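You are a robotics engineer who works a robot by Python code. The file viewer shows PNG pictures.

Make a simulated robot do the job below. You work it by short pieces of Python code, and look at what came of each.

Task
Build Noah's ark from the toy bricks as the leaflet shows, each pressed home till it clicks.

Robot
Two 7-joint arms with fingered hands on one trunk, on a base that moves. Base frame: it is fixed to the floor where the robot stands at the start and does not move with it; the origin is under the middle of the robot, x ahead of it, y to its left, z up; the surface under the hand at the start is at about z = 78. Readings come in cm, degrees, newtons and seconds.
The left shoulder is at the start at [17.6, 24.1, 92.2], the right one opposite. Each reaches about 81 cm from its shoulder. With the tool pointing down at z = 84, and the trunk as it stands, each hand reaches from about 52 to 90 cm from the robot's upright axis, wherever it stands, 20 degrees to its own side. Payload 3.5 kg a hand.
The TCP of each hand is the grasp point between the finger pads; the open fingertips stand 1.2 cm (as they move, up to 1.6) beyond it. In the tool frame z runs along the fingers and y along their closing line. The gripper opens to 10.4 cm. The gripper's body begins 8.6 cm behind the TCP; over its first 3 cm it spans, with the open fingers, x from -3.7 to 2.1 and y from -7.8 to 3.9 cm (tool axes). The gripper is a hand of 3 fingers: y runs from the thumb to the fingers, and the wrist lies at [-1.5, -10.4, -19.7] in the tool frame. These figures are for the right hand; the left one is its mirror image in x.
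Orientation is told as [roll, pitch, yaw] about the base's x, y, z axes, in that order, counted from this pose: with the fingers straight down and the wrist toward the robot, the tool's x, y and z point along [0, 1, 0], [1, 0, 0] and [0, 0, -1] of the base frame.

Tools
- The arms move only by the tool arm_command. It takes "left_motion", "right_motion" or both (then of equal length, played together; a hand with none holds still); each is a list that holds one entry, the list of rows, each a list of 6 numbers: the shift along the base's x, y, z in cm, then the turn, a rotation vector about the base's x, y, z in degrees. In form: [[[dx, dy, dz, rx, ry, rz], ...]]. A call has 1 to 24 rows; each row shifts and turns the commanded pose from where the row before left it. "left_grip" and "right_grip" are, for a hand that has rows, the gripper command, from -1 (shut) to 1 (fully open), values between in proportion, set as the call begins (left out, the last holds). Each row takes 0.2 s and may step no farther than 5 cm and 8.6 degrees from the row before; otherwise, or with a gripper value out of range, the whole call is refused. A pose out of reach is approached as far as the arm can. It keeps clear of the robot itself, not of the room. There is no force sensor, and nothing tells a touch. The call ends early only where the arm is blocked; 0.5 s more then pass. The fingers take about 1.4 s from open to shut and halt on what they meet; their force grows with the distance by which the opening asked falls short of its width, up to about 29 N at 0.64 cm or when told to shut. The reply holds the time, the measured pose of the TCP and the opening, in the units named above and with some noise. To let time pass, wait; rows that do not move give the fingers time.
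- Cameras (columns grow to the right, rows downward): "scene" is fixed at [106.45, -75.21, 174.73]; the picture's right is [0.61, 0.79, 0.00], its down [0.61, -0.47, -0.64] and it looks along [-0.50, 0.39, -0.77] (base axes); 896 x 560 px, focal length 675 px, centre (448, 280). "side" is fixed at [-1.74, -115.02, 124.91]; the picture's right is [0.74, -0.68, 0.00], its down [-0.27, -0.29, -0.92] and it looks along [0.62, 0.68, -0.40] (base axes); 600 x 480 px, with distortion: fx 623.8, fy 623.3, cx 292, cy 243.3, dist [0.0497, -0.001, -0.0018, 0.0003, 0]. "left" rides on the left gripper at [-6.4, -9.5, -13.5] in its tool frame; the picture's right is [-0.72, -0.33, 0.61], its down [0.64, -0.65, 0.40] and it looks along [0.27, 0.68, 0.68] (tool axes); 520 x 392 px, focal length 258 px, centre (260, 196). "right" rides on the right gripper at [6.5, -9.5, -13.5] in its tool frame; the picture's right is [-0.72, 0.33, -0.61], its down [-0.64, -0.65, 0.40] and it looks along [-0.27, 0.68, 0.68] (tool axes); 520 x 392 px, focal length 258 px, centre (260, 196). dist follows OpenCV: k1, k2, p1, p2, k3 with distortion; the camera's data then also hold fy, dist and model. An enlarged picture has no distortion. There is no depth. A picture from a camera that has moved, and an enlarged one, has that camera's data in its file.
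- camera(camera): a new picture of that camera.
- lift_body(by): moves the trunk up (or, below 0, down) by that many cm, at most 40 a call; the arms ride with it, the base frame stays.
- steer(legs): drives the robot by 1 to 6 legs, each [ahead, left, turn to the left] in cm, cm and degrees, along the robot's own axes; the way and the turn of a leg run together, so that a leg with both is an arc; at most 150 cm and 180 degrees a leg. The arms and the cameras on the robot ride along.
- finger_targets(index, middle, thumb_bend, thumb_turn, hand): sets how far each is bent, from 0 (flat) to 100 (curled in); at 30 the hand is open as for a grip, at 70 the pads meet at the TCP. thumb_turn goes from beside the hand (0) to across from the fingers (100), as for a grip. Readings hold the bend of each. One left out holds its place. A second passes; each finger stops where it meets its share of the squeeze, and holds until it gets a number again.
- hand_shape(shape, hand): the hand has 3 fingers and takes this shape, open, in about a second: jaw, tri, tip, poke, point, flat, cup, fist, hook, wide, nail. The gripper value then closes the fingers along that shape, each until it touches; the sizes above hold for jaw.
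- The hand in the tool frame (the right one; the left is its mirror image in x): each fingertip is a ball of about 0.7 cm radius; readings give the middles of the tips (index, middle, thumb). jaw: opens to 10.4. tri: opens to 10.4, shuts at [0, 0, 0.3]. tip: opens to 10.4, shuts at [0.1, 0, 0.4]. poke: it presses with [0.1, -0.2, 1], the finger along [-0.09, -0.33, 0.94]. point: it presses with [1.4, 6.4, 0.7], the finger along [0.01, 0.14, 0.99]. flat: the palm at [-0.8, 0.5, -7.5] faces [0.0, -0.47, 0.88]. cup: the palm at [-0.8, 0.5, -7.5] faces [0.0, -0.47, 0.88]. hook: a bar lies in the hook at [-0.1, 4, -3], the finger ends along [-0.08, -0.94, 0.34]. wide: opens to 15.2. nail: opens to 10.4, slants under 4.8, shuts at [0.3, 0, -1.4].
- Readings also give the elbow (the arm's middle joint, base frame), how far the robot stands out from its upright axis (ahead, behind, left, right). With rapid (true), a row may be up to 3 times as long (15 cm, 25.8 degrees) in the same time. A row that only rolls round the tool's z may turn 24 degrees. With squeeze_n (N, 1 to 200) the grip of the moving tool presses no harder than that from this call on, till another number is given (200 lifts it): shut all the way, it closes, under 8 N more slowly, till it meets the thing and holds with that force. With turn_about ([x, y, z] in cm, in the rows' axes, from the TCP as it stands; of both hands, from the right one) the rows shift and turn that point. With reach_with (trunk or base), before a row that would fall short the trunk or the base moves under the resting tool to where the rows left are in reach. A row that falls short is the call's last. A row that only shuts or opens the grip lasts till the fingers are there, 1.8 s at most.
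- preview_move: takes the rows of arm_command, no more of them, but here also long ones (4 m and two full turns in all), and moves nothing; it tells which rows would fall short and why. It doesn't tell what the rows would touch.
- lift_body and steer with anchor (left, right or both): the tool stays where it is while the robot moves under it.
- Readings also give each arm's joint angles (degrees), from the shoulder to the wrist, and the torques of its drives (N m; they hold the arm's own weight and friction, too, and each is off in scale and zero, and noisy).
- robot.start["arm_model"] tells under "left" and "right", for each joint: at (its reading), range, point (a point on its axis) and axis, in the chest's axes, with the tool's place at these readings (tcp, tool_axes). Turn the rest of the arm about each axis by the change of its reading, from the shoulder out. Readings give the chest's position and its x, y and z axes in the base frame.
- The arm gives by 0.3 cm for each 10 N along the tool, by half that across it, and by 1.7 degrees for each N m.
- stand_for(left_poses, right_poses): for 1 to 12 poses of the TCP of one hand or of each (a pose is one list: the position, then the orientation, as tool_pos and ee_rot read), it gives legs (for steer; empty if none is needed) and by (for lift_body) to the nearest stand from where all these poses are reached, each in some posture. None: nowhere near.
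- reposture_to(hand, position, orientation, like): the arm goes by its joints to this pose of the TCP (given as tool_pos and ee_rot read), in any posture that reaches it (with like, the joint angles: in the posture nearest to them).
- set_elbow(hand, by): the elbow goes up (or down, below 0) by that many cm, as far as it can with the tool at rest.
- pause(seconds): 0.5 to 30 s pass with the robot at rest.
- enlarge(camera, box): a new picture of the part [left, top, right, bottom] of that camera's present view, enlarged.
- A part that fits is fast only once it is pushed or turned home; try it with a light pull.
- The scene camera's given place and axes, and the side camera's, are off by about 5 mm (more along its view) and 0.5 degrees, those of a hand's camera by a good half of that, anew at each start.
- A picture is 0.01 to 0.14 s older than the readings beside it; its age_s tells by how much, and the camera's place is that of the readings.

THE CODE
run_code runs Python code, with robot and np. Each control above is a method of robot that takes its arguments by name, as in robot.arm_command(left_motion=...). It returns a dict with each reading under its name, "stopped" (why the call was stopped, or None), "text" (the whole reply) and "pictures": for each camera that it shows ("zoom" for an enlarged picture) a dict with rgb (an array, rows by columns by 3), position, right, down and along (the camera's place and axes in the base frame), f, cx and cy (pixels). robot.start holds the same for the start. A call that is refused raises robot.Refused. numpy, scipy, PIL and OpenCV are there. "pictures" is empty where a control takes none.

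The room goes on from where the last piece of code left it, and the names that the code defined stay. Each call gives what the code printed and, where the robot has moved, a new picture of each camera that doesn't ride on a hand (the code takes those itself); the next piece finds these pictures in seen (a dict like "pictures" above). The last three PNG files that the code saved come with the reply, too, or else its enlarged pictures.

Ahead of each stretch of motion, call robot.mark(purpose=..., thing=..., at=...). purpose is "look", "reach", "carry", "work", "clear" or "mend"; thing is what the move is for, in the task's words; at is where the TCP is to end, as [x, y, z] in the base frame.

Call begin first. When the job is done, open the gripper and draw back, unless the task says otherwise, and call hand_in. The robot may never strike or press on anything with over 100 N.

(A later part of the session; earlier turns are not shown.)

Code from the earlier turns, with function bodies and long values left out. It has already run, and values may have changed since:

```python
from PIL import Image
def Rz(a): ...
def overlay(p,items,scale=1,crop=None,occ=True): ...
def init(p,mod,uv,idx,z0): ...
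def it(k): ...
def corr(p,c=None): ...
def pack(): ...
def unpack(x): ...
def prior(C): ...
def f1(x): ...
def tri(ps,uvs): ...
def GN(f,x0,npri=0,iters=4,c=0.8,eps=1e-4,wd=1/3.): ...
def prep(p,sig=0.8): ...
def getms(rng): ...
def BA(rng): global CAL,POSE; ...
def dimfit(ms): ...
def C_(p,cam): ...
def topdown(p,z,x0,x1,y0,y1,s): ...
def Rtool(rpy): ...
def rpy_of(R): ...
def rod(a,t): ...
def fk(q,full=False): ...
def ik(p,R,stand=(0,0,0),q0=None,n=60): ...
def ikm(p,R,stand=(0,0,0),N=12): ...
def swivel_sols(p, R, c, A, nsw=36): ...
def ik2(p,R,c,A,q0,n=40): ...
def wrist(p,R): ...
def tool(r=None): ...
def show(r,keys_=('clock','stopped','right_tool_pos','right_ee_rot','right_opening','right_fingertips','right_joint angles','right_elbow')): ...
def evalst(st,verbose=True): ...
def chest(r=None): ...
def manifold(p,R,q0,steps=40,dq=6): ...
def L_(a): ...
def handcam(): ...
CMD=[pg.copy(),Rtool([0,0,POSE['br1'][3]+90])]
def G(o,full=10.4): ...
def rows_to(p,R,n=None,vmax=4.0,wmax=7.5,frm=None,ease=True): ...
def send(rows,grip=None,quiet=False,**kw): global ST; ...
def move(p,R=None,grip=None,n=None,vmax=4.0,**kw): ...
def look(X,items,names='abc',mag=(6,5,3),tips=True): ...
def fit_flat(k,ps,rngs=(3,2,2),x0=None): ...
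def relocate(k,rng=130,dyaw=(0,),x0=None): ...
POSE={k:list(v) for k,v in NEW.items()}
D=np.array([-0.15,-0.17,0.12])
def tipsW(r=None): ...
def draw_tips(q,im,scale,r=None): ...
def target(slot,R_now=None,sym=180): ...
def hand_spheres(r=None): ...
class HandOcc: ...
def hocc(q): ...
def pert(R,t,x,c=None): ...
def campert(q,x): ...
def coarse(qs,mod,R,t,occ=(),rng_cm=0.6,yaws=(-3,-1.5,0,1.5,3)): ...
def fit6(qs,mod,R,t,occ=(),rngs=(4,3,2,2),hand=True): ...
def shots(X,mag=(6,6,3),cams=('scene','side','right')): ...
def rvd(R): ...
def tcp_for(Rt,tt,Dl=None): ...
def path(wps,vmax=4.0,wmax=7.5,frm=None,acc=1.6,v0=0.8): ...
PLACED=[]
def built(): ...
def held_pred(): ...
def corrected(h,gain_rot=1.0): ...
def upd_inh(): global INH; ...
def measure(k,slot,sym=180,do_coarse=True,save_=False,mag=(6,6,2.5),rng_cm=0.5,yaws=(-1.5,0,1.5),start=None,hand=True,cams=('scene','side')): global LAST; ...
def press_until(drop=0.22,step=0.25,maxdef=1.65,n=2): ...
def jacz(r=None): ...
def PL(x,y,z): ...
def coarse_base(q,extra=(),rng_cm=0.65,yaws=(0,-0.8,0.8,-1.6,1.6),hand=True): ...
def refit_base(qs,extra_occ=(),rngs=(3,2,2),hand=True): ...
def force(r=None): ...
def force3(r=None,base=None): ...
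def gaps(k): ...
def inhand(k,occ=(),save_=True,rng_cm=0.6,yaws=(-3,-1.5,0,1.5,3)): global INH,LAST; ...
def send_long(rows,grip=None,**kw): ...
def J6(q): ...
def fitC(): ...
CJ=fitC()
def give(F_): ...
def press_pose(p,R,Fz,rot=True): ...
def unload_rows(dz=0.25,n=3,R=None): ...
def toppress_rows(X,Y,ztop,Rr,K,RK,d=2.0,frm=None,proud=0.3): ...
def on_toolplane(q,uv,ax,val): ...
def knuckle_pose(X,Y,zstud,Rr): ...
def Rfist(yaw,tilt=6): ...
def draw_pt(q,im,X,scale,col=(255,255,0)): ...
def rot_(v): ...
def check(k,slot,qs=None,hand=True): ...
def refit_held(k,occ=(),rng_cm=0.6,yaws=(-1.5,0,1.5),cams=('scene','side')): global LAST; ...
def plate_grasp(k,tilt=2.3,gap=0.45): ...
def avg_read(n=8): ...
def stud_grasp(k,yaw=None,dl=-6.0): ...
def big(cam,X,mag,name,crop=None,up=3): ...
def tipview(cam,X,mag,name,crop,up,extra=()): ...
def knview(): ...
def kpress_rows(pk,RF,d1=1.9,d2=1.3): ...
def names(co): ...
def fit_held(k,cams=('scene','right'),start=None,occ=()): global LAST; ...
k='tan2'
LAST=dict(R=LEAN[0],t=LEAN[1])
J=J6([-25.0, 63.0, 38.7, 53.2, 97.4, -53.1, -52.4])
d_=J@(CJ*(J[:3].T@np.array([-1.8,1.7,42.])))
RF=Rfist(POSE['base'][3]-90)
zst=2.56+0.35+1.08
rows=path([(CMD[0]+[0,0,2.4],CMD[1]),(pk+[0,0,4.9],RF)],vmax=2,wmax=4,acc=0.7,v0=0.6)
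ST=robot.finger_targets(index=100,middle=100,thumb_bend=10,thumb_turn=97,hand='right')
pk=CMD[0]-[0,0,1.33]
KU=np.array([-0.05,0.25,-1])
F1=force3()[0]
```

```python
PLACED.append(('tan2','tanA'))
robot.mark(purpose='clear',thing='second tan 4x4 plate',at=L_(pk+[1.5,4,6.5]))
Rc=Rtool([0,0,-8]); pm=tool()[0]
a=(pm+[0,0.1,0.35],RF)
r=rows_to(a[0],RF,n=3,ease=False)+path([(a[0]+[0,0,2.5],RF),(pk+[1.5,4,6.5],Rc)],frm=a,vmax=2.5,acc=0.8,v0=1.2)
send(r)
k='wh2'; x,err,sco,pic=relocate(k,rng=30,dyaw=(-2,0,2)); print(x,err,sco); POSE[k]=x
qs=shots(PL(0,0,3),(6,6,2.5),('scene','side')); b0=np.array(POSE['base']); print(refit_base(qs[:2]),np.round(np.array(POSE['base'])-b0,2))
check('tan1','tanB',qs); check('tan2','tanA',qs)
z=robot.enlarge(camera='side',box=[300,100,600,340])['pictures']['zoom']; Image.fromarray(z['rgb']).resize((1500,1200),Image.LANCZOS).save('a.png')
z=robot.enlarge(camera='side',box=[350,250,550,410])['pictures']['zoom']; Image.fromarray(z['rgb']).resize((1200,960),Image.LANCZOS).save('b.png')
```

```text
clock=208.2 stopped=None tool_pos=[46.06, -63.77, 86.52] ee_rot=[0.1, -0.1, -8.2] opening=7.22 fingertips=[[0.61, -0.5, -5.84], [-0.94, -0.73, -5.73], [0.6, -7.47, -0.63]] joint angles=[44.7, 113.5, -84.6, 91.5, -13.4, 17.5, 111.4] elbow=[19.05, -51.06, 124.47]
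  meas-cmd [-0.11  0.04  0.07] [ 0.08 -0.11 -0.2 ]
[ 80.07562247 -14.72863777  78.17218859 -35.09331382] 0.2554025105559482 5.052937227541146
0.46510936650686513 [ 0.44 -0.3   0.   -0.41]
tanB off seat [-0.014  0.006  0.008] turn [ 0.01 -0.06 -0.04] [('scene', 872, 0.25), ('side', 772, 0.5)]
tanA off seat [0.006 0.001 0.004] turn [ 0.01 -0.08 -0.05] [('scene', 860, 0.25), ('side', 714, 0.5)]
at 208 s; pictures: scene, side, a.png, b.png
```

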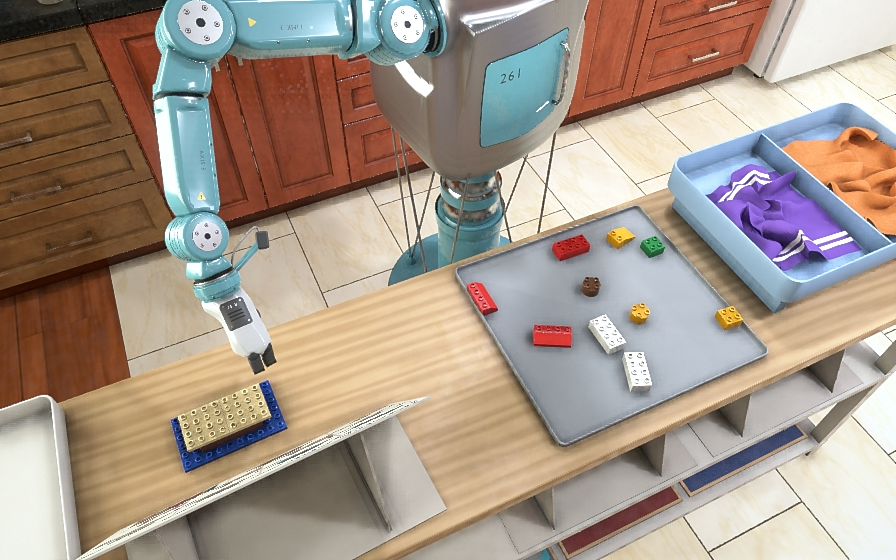

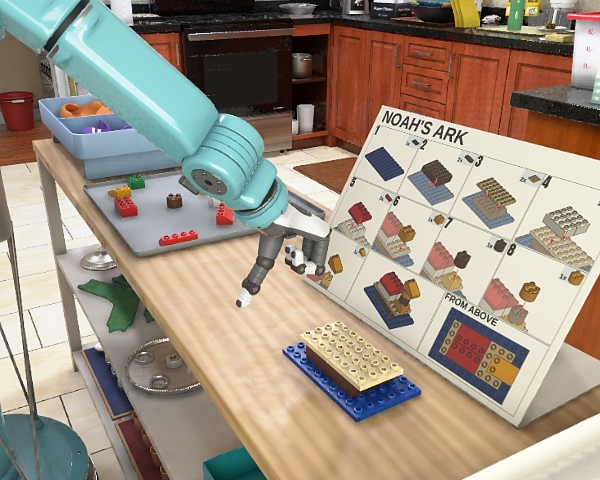

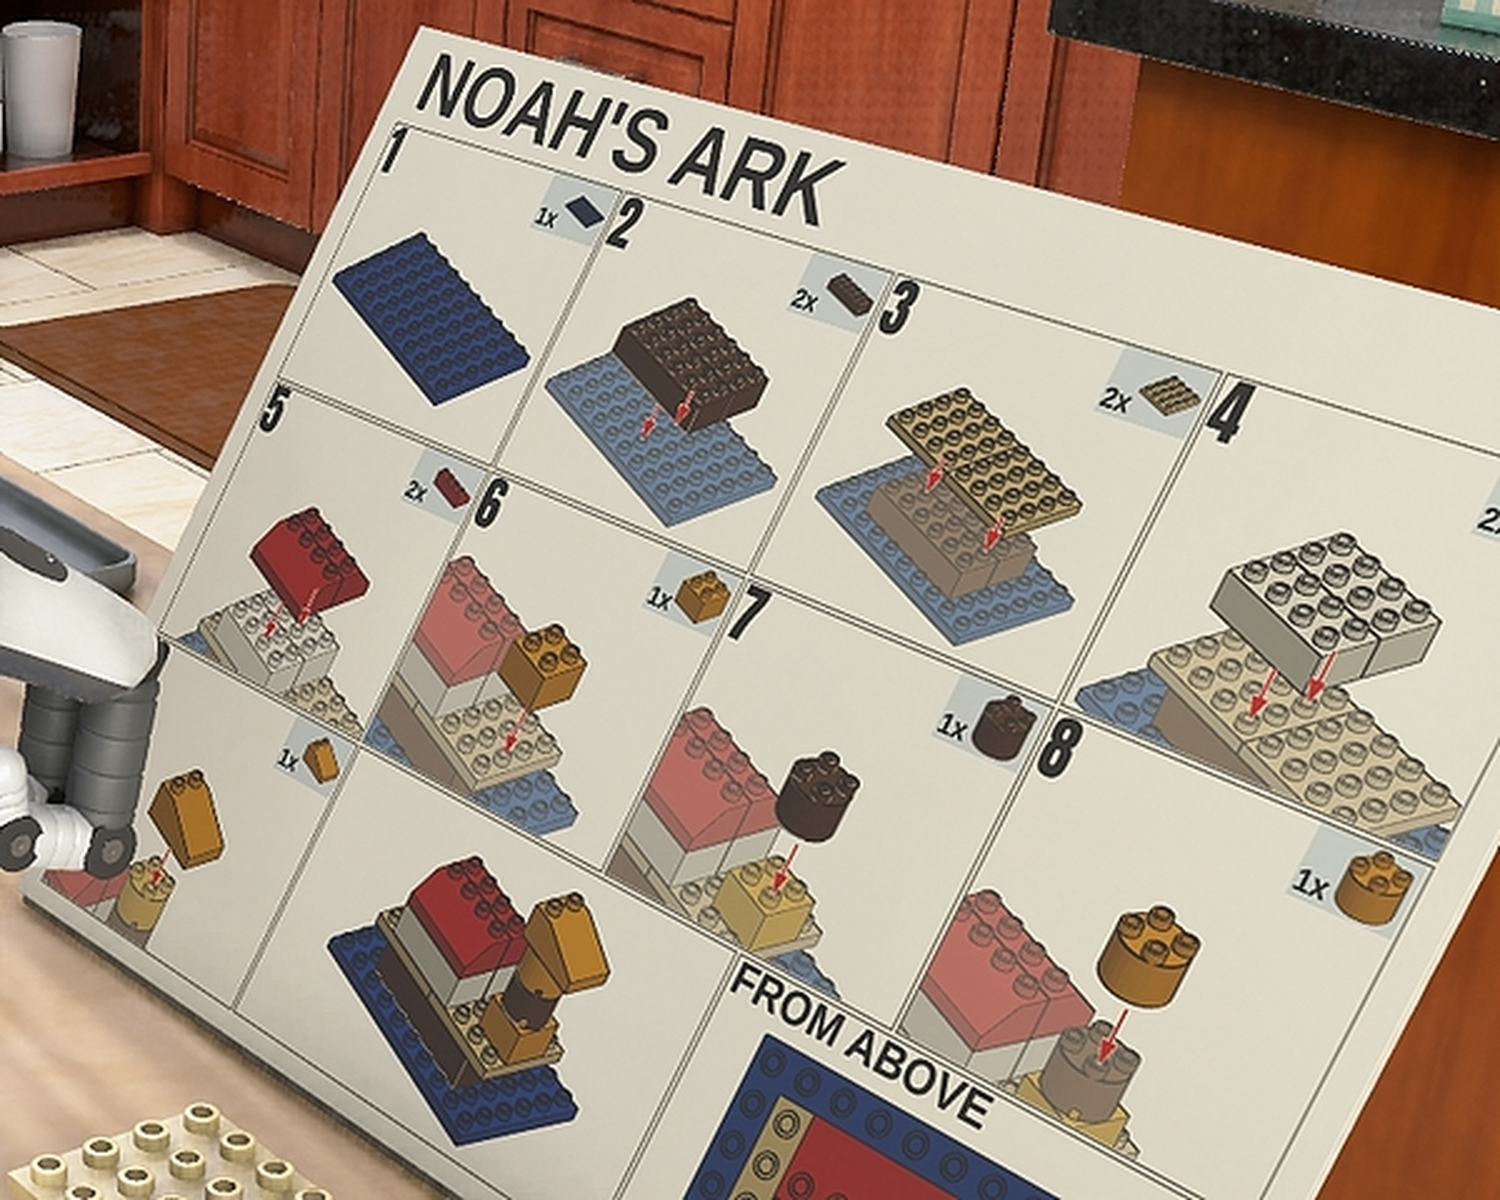

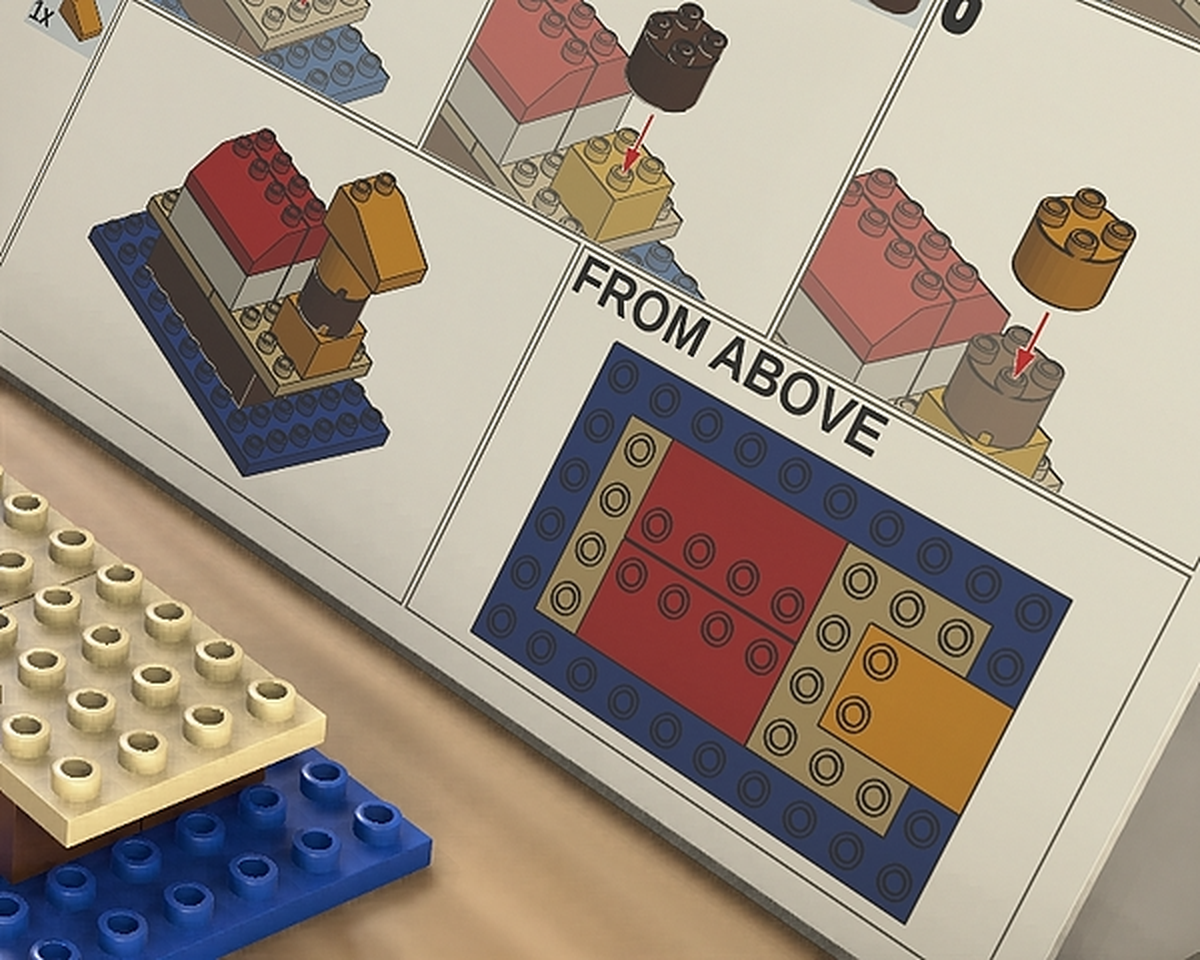

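```python
import inspect
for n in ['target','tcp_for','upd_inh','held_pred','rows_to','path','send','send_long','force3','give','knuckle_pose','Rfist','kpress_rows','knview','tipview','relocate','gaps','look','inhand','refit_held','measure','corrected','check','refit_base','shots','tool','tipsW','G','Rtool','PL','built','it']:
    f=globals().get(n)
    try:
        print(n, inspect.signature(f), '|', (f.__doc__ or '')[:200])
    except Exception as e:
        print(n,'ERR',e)
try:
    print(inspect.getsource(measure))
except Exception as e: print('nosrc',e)
print(CMD[0], rpy_of(CMD[1]))
print({k:np.round(v,2) for k,v in POSE.items()})
print(PLACED)
print([k for k in ST.keys()])
```

```text
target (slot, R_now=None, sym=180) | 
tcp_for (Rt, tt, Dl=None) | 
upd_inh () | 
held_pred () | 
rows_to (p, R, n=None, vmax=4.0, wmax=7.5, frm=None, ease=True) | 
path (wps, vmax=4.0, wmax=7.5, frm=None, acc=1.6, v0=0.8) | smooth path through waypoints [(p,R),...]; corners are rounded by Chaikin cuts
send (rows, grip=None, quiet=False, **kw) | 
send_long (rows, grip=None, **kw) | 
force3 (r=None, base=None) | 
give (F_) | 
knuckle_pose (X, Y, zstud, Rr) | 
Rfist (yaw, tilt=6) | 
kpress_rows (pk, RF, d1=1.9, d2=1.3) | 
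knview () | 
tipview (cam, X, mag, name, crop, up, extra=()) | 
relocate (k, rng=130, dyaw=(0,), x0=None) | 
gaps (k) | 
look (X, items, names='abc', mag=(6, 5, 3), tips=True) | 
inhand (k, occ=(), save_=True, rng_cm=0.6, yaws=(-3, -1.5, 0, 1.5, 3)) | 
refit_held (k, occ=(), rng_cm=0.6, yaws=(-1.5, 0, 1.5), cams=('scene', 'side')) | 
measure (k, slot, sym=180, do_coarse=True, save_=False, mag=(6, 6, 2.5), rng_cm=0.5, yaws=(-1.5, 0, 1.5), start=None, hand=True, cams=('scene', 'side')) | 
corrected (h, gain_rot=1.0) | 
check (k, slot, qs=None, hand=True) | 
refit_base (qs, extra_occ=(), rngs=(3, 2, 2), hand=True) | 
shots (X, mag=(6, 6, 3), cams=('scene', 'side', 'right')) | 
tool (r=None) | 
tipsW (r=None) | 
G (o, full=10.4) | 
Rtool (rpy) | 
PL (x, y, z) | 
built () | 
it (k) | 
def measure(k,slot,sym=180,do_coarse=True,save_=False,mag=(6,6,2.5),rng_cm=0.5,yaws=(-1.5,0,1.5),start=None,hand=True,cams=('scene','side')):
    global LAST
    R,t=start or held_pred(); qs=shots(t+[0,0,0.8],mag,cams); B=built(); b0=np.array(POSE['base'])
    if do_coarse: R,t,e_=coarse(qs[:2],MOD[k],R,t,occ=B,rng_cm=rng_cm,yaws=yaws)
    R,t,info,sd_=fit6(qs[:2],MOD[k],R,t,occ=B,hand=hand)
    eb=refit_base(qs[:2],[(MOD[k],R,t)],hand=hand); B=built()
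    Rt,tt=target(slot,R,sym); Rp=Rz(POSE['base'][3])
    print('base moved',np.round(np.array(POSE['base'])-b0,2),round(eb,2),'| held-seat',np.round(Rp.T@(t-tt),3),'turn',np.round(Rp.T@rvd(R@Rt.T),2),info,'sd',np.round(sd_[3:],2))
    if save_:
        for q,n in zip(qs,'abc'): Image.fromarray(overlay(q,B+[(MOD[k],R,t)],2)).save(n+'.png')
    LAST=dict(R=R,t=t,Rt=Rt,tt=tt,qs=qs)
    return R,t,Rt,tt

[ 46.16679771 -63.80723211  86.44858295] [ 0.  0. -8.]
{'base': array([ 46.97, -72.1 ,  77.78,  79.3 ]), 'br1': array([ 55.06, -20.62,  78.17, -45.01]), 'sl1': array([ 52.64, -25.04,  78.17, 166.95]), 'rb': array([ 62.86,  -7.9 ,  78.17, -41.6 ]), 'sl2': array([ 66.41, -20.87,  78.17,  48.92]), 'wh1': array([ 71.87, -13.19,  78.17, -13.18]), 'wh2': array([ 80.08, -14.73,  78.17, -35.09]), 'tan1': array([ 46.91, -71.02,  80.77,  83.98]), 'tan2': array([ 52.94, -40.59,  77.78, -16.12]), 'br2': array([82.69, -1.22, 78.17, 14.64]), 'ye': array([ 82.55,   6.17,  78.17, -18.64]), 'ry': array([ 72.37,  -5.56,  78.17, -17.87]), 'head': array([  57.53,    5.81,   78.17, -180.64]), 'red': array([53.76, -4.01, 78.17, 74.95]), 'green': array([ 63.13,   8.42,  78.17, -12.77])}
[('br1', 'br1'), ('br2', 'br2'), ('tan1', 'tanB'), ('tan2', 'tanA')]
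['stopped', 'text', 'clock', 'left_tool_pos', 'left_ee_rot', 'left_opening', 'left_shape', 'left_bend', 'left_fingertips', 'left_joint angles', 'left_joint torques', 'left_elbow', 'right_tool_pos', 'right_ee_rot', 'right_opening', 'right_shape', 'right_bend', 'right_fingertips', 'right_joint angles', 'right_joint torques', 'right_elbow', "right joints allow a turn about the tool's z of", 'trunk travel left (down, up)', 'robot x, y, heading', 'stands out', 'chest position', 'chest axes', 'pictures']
at 208 s; pictures: none, as the robot has not moved
```

```python
a=robot.camera(camera='scene')['pictures']['scene']; b=robot.camera(camera='side')['pictures']['side']
Image.fromarray(a['rgb']).resize((1792,1120),Image.LANCZOS).save('a.png'); Image.fromarray(b['rgb']).resize((1200,960),Image.LANCZOS).save('b.png')
print(ST['text'])
```

```text
clock: 208.2
left_tool_pos: [55.07, 4.34, 152.97]
left_ee_rot: [0.0, -15.6, 0.1]
left_opening: 10.4
left_shape: jaw
left_bend: [30.0, 30.0, 30.0, 97.0]
left_fingertips: [[-0.56, 5.79, 0.3], [1.17, 5.96, 0.39], [0.03, -5.9, 0.25]]
left_joint angles: [166.7, -14.7, -46.8, 16.3, 55.5, -114.3, 29.0]
left_joint torques: [4.93, 4.06, 0.06, 0.88, -0.5, 0.75, 0.04]
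left_elbow: [33.04, 16.13, 144.03]
right_tool_pos: [46.06, -63.77, 86.52]
right_ee_rot: [0.1, -0.1, -8.2]
right_opening: 7.22
right_shape: fingers
right_bend: [100.0, 100.0, 2.0, 98.0]
right_fingertips: [[0.61, -0.5, -5.84], [-0.94, -0.73, -5.73], [0.6, -7.47, -0.63]]
right_joint angles: [44.7, 113.5, -84.6, 91.5, -13.4, 17.5, 111.4]
right_joint torques: [0.19, 10.06, 4.38, -1.97, 0.22, -0.16, 0.06]
right_elbow: [19.05, -51.06, 124.47]
right joints allow a turn about the tool's z of: [200.0, -100.0]
trunk travel left (down, up): [-26.6, 48.8]
robot x, y, heading: [16.6, 1.84, -0.3]
stands out: [45.6, 24.0, 30.5, 70.7]
chest position: [22.08, 2.05, 117.11]
chest axes: [[0.9877, 0.0031, -0.1565], [-0.0032, 1.0, 0.0], [0.1565, 0.0005, 0.9877]]
at 208 s; pictures: a.png, b.png
```

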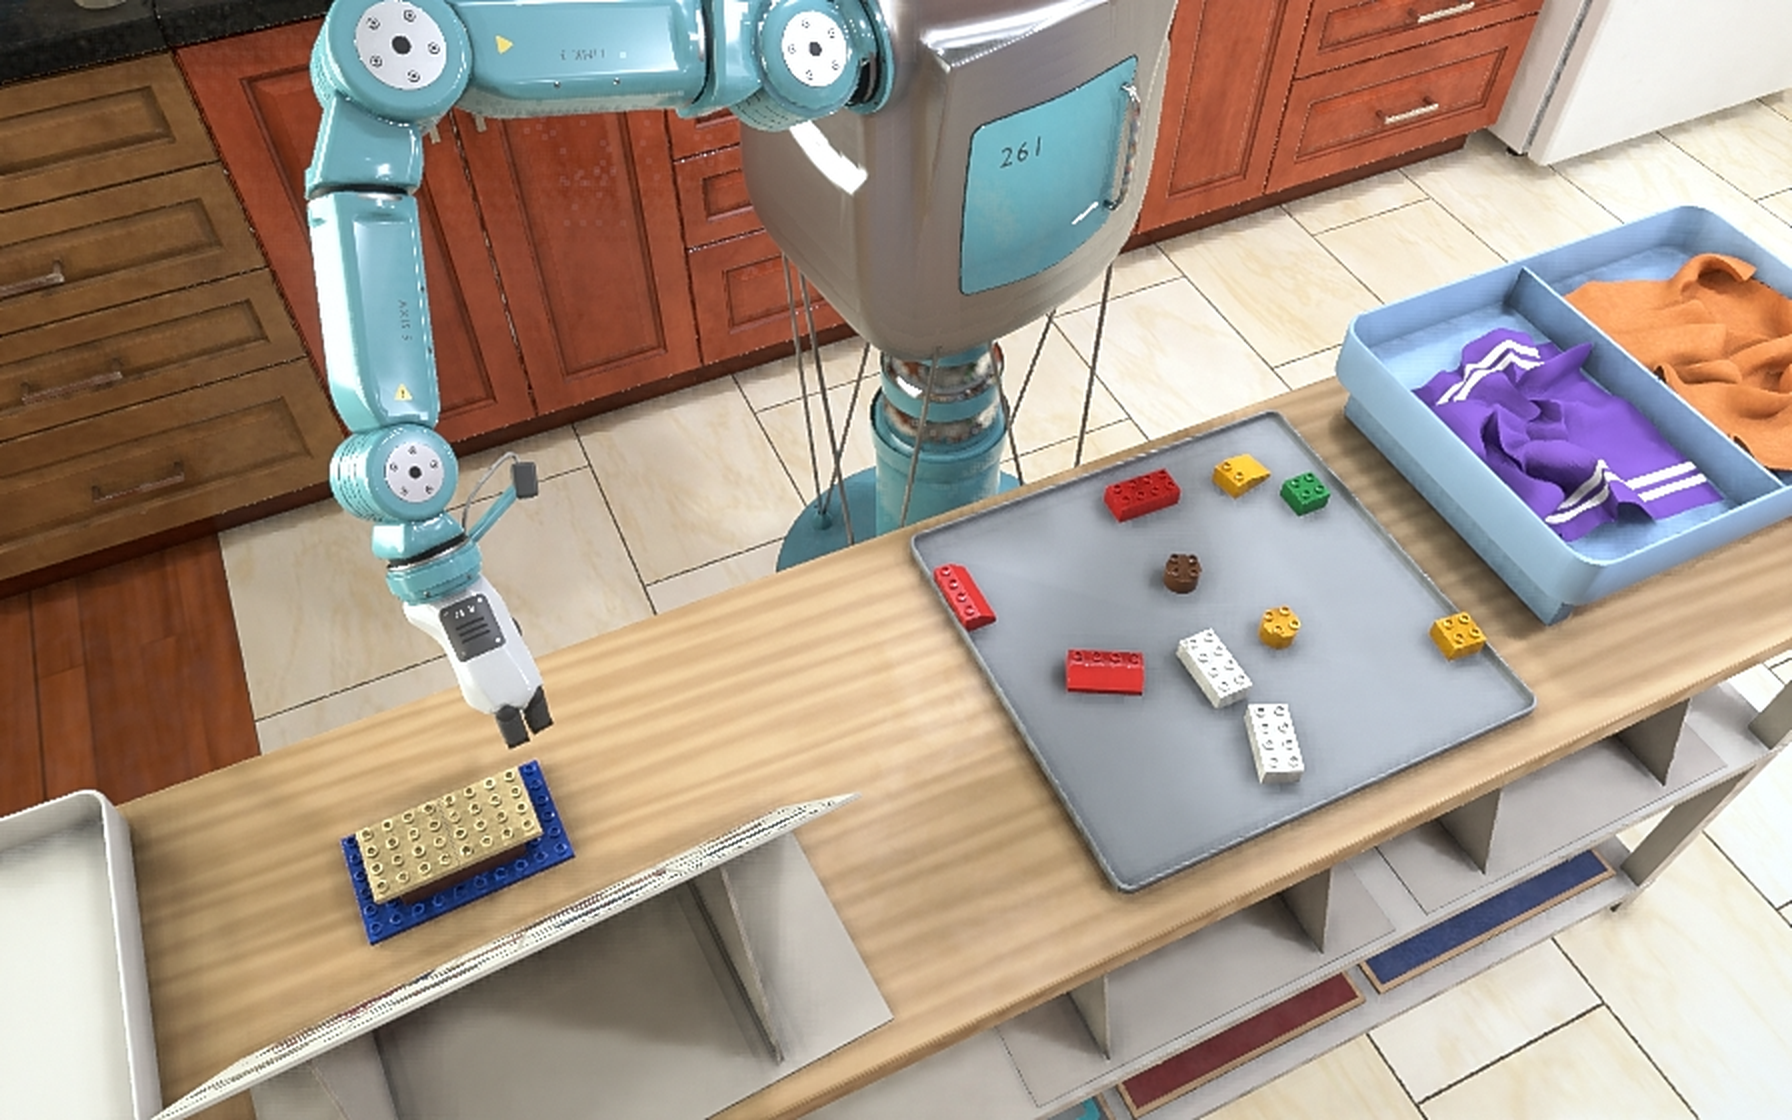

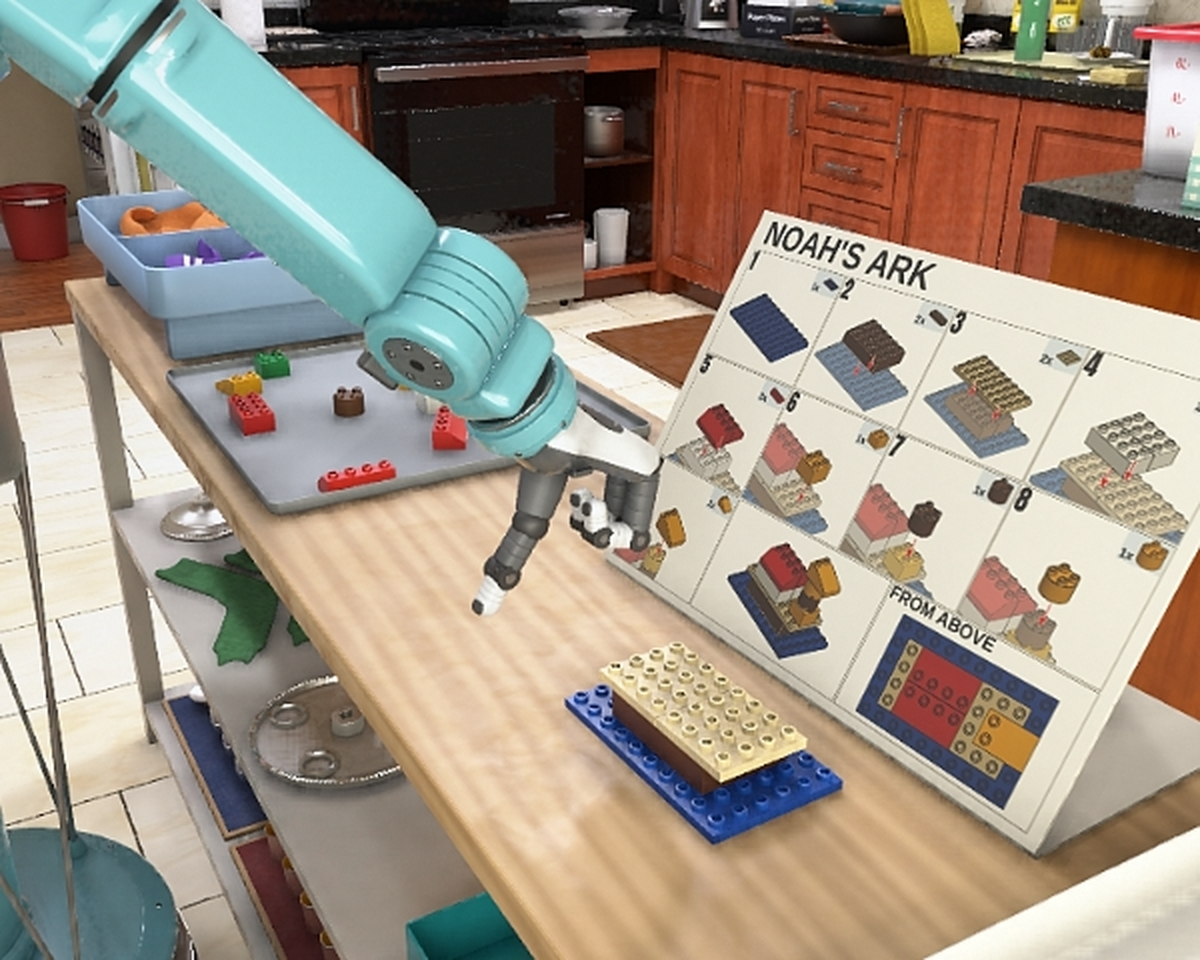

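```python
def grasp_pose(k,psi,h,off=(-0.1,-0.25),shift=(0,0)):
    Rg=Rtool([0,0,psi]); c=np.array(POSE[k][:3])+Rz(POSE[k][3])@np.array([shift[0],shift[1],0])+D
    return c+[0,0,h]-Rg@np.array([off[0],off[1],0]),Rg
pg,Rg=grasp_pose('wh2',POSE['wh2'][3]+90,2.05)
wps=[((51,-45,88),Rtool([0,0,12])),(pg+[-1.5,-1.5,7.5],Rg),(pg+[0,0,3.5],Rg),(pg,Rg)]
rows=path(wps,vmax=4.5); print(len(rows),pg); print(np.round(rows,2))
r=robot.preview_move(right_motion=[rows]); print(r['text'])
```

```text
18 [ 79.98752823 -14.63659259  80.34218859]
[[ 0.19  0.75  0.06 -0.    0.    0.8 ]
 [ 0.58  2.26  0.19 -0.    0.    2.4 ]
 [ 0.97  3.77  0.31 -0.    0.    4.01]
 [ 1.09  4.24  0.35 -0.    0.    4.51]
 [ 1.1   4.24  0.35 -0.    0.    4.51]
 [ 1.76  4.    0.24 -0.    0.    4.7 ]
 [ 2.79  3.38  0.04 -0.    0.    4.76]
 [ 3.03  3.18 -0.02  0.    0.    4.73]
 [ 3.03  3.18 -0.02  0.    0.    4.73]
 [ 3.03  3.18 -0.02  0.    0.    4.73]
 [ 3.03  3.18 -0.02  0.    0.    4.73]
 [ 3.03  3.18 -0.02  0.    0.    4.73]
 [ 3.03  3.18 -0.02  0.    0.    4.73]
 [ 3.03  3.18 -0.02  0.    0.    4.73]
 [ 2.87  3.   -0.93  0.    0.    3.95]
 [ 1.19  1.2  -3.47  0.    0.    0.18]
 [ 0.08  0.08 -2.33  0.   -0.    0.  ]
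 [ 0.    0.   -0.78  0.    0.    0.  ]]
every row is in reach
right fingertips at the last pose, as now bent (base frame): [[79.1, -14.8, 86.1], [80.3, -15.9, 86.0], [75.1, -20.5, 80.9]]
at 208 s; pictures: scene, side
```

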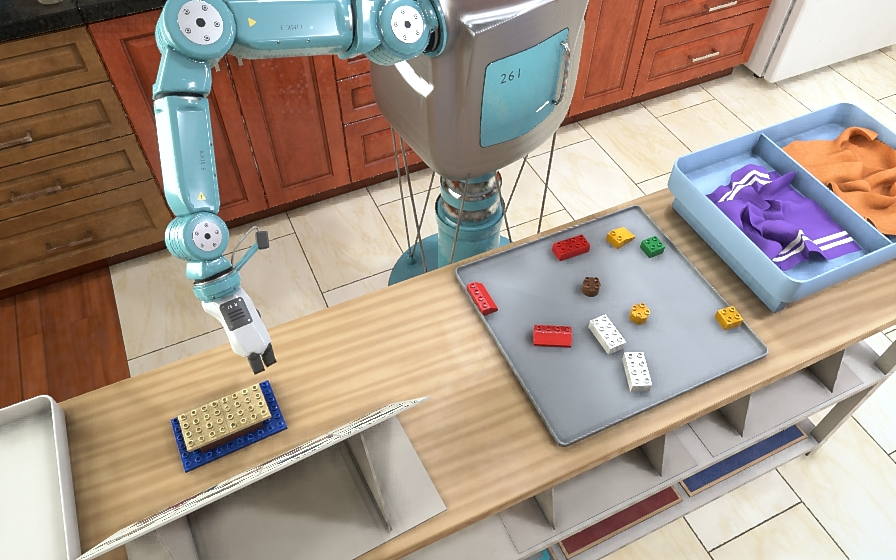

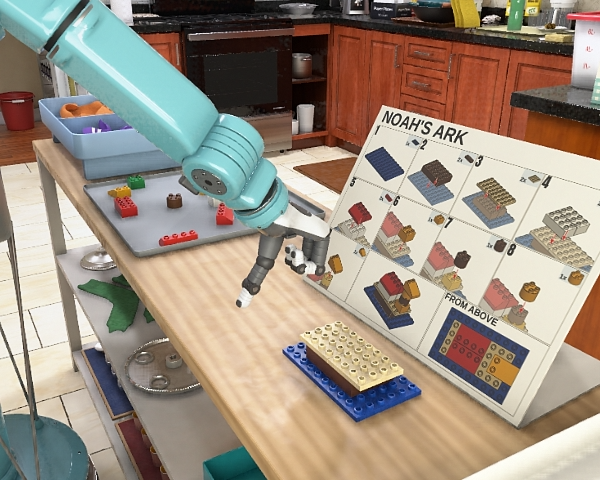

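```python
robot.mark(purpose='reach',thing='white 2x4 brick',at=L_(pg))
rows=path([((51,-45,88),Rtool([0,0,12])),(pg+[-1.5,-1.5,7.0],Rg),(pg+[0,0,2.6],Rg)],vmax=4.5)
send(rows,G(5.4)); print(ST['right_shape'],ST['right_bend']); gaps('wh2')
qs=look(np.array(POSE['wh2'][:3])+[0,0,2],[it('wh2')],mag=(6,6,2.5))
```

```text
clock=211.7 stopped=None tool_pos=[76.76, -17.54, 86.98] ee_rot=[0.1, -0.3, 52.5] opening=5.37 fingertips=[[0.61, 3.35, 0.41], [-1.15, 3.44, 0.41], [0.02, -3.41, 0.36]] joint angles=[-66.3, 146.9, 41.8, 77.3, -31.8, 23.8, 131.5] elbow=[50.22, -37.04, 121.69]
  meas-cmd [-3.23 -2.9   4.04] [ 0.3  -0.1  -2.41]
jaw [50.0, 49.0, 49.0, 100.0]
tips in brick frame [[-1.54, -0.61, 8.3], [0.22, -0.59, 8.29], [-1.24, -7.39, 8.31]]
at 212 s; pictures: scene, side, a.png, b.png, c.png
```

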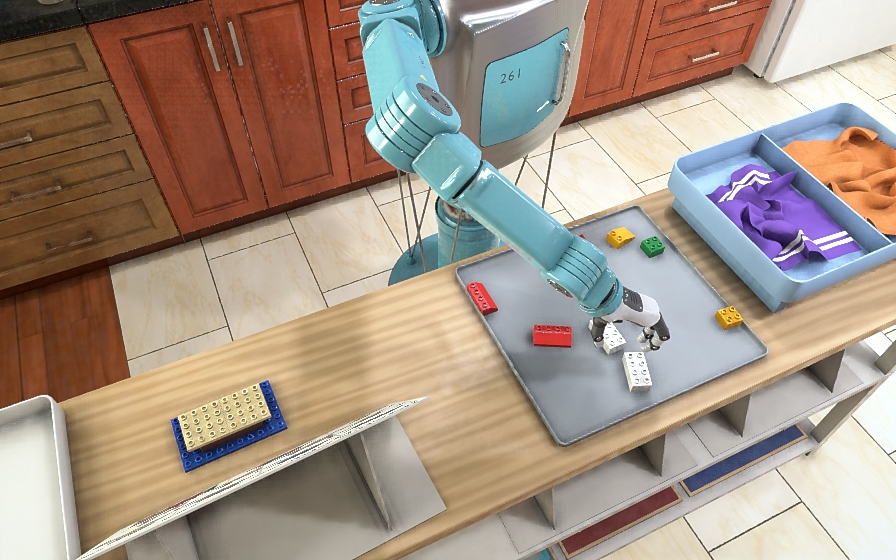

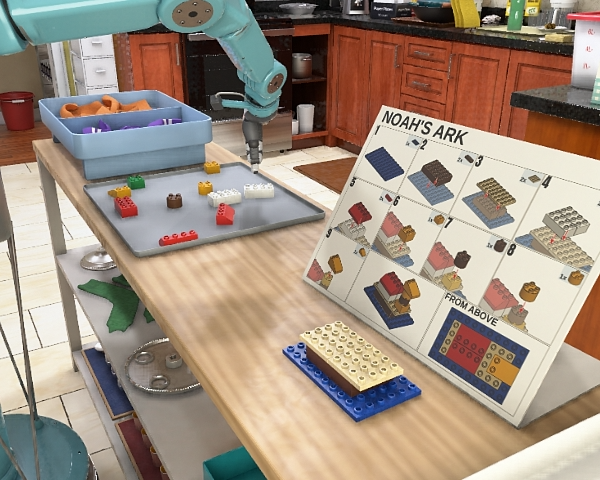

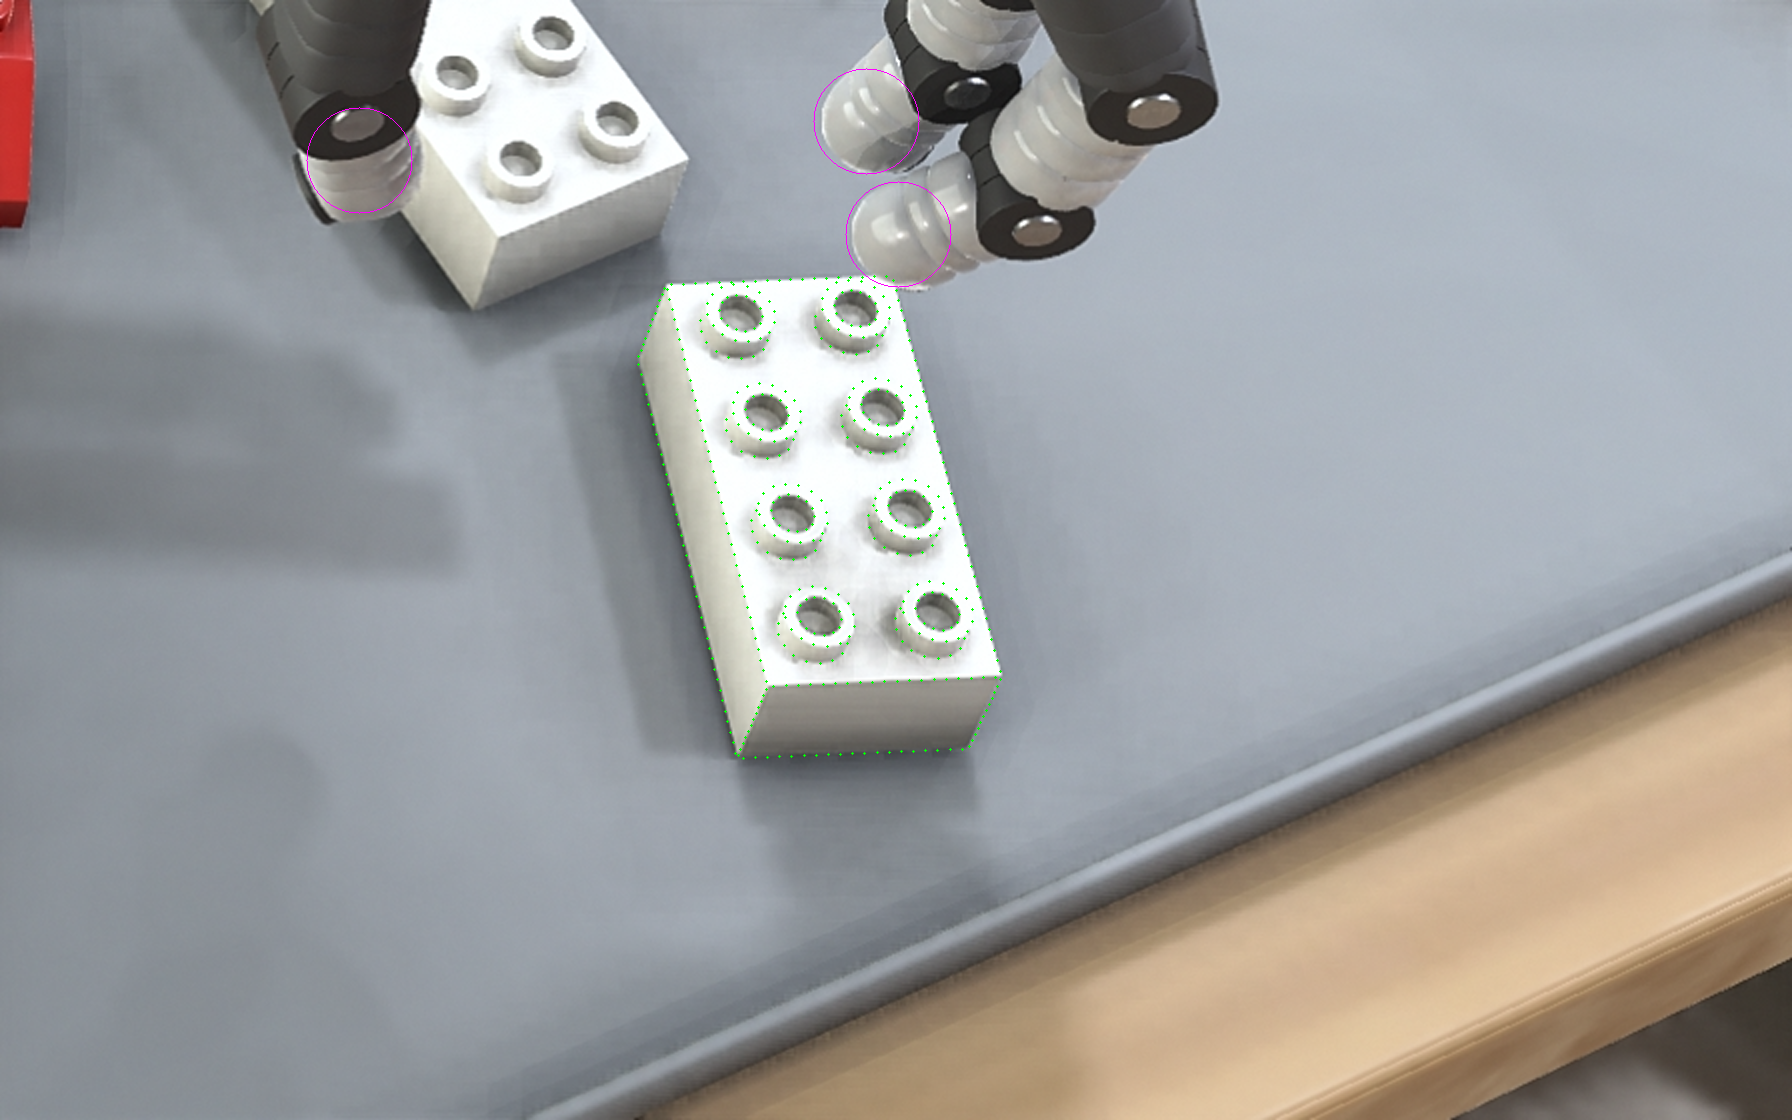

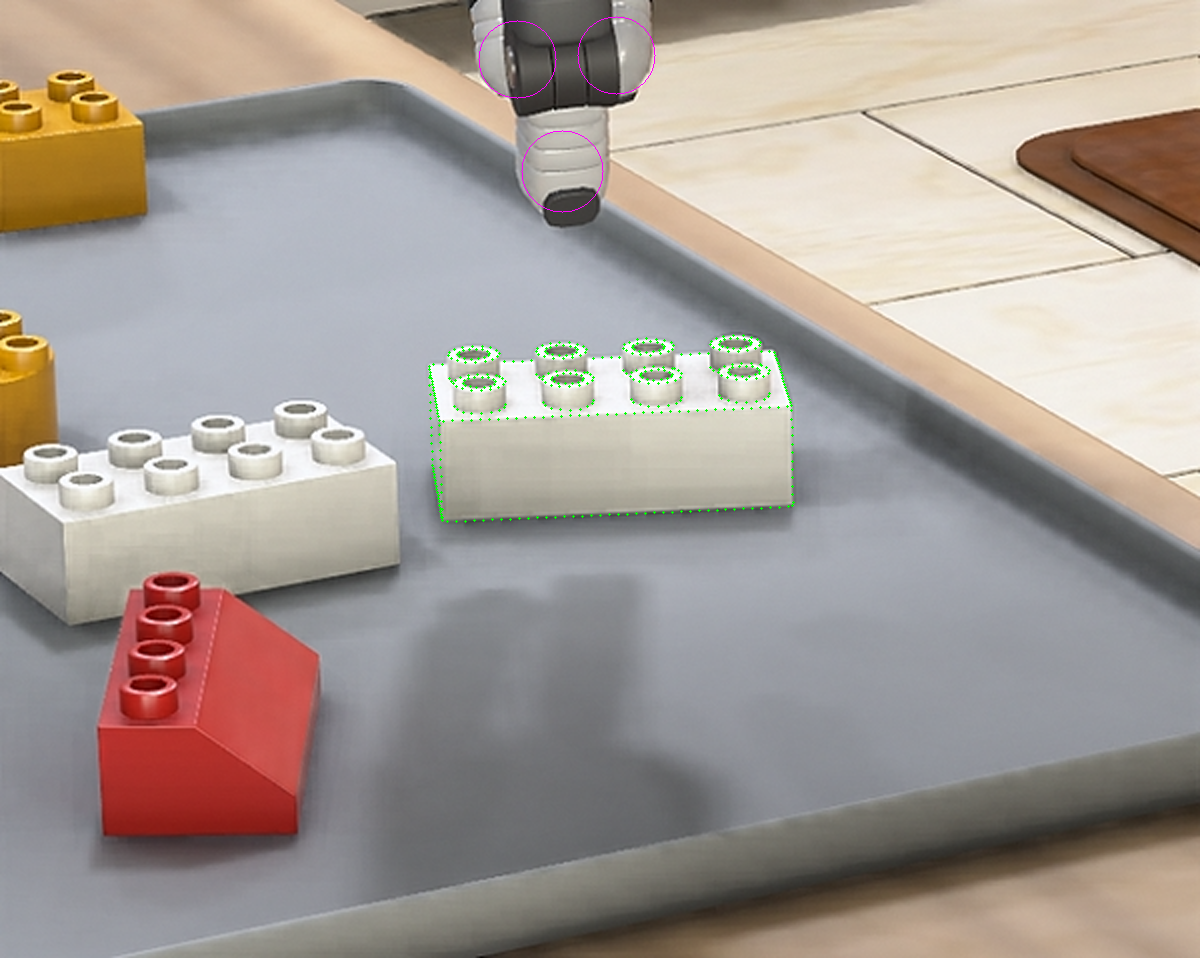

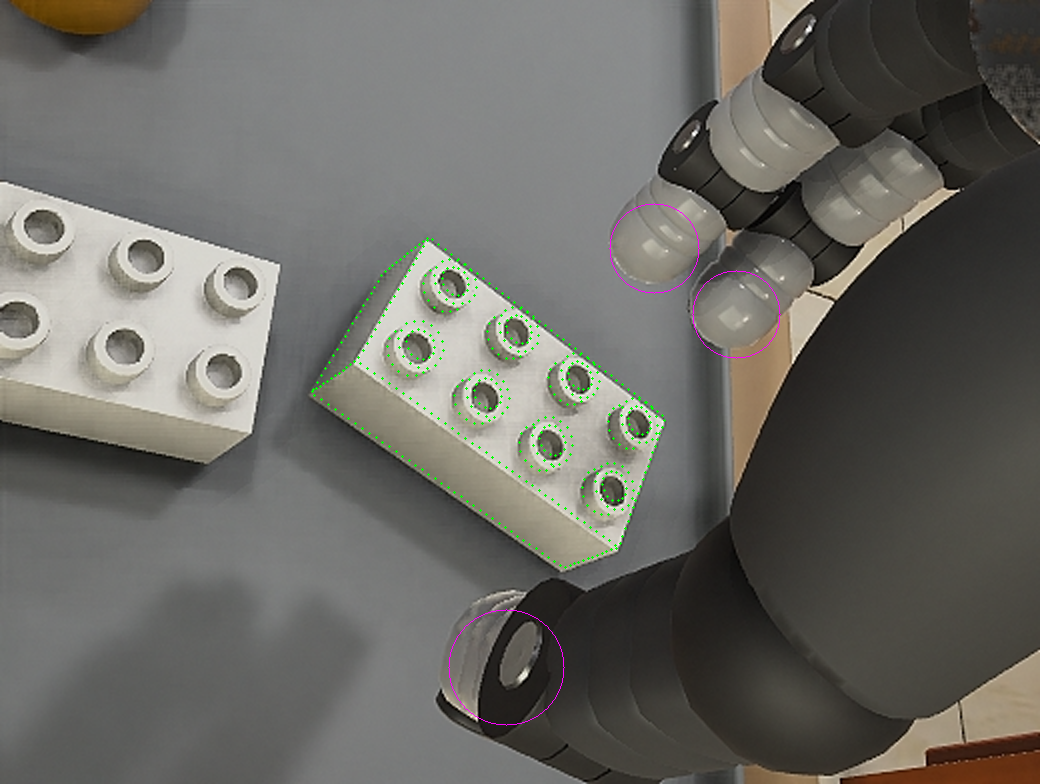

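```python
print(ST['text'])
for j in robot.start['arm_model']['right']['joints'] if isinstance(robot.start['arm_model']['right'],dict) and 'joints' in robot.start['arm_model']['right'] else [robot.start['arm_model']['right']]: print(j)
print(np.round(rows,2))
```

```text
clock: 211.7
left_tool_pos: [55.06, 4.39, 152.98]
left_ee_rot: [-0.1, -15.7, 0.1]
left_opening: 10.4
left_shape: jaw
left_bend: [30.0, 30.0, 30.0, 97.0]
left_fingertips: [[-0.56, 5.79, 0.3], [1.17, 5.96, 0.39], [0.03, -5.9, 0.25]]
left_joint angles: [166.8, -14.7, -47.5, 16.1, 56.2, -114.2, 29.0]
left_joint torques: [4.56, 3.97, 0.15, 0.89, -0.48, 0.73, 0.03]
left_elbow: [33.12, 16.3, 143.88]
right_tool_pos: [76.76, -17.54, 86.98]
right_ee_rot: [0.1, -0.3, 52.5]
right_opening: 5.37
right_shape: jaw
right_bend: [50.0, 49.0, 49.0, 100.0]
right_fingertips: [[0.61, 3.35, 0.41], [-1.15, 3.44, 0.41], [0.02, -3.41, 0.36]]
right_joint angles: [-66.3, 146.9, 41.8, 77.3, -31.8, 23.8, 131.5]
right_joint torques: [13.13, 0.25, 4.44, -1.72, 0.21, -0.48, 0.03]
right_elbow: [50.22, -37.04, 121.69]
right hand out of reach, approached as far as the arm can: row 15 (row 15: joint 1, 2 at its end (1 is at the shoulder); short by 2.9 cm and 2.0 degrees)
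right joints allow a turn about the tool's z of: [0.0, 0.0]
trunk travel left (down, up): [-26.6, 48.8]
robot x, y, heading: [16.6, 1.84, -0.3]
stands out: [66.0, 24.0, 30.5, 46.6]
chest position: [22.06, 2.09, 117.11]
chest axes: [[0.9877, 0.0031, -0.1564], [-0.0032, 1.0, -0.0003], [0.1564, 0.0008, 0.9877]]
{'at': [49.35, 103.88, 34.94, 110.76, 110.5, -103.97, 29.11], 'range': [[-66.0, 170.0], [-23.0, 147.0], [-147.0, 147.0], [2.0, 144.0], [-164.0, 164.0], [-115.0, 115.0], [-172.0, 172.0]], 'point': [[2.0, -17.35, 0.0], [2.0, -24.05, 0.0], [0.35, -32.84, 1.41], [-3.17, -52.94, 7.54], [-2.03, -51.19, 16.67], [1.18, -42.25, 33.04], [6.08, -42.25, 30.55]], 'axis': [[0.0, -1.0, 0.0], [-0.6514, 0.0, -0.7587], [-0.182, -0.9708, 0.1563], [-0.9769, 0.1967, 0.084], [0.1695, 0.4726, 0.8648], [0.22, -0.8735, 0.4342], [0.8913, -0.0009, -0.4533]], 'slides': [False, False, False, False, False, False, False], 'tcp': [19.22, -40.76, 19.9], 'tool_axes': [[0.0006, 1.0, -0.0007], [0.8985, -0.0003, 0.439], [0.439, -0.0009, -0.8985]]}
[[ 0.2   0.77  0.06 -0.    0.    0.82]
 [ 0.59  2.31  0.19 -0.    0.    2.45]
 [ 0.99  3.84  0.32 -0.    0.    4.09]
 [ 1.11  4.33  0.36 -0.    0.    4.6 ]
 [ 1.13  4.32  0.35 -0.    0.    4.61]
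 [ 1.89  4.03  0.2  -0.    0.    4.81]
 [ 2.91  3.4  -0.03 -0.    0.    4.85]
 [ 3.09  3.24 -0.07  0.    0.    4.82]
 [ 3.09  3.24 -0.07  0.    0.    4.82]
 [ 3.09  3.24 -0.07  0.    0.    4.82]
 [ 3.09  3.24 -0.07  0.    0.    4.82]
 [ 3.09  3.24 -0.07  0.    0.    4.82]
 [ 3.09  3.24 -0.07  0.    0.    4.82]
 [ 3.09  3.24 -0.07  0.    0.    4.82]
 [ 2.37  2.47 -1.59  0.    0.    2.88]
 [ 0.75  0.76 -2.14  0.    0.    0.04]
 [ 0.24  0.24 -0.72  0.    0.    0.  ]]
at 212 s; pictures: none, as the robot has not moved
```

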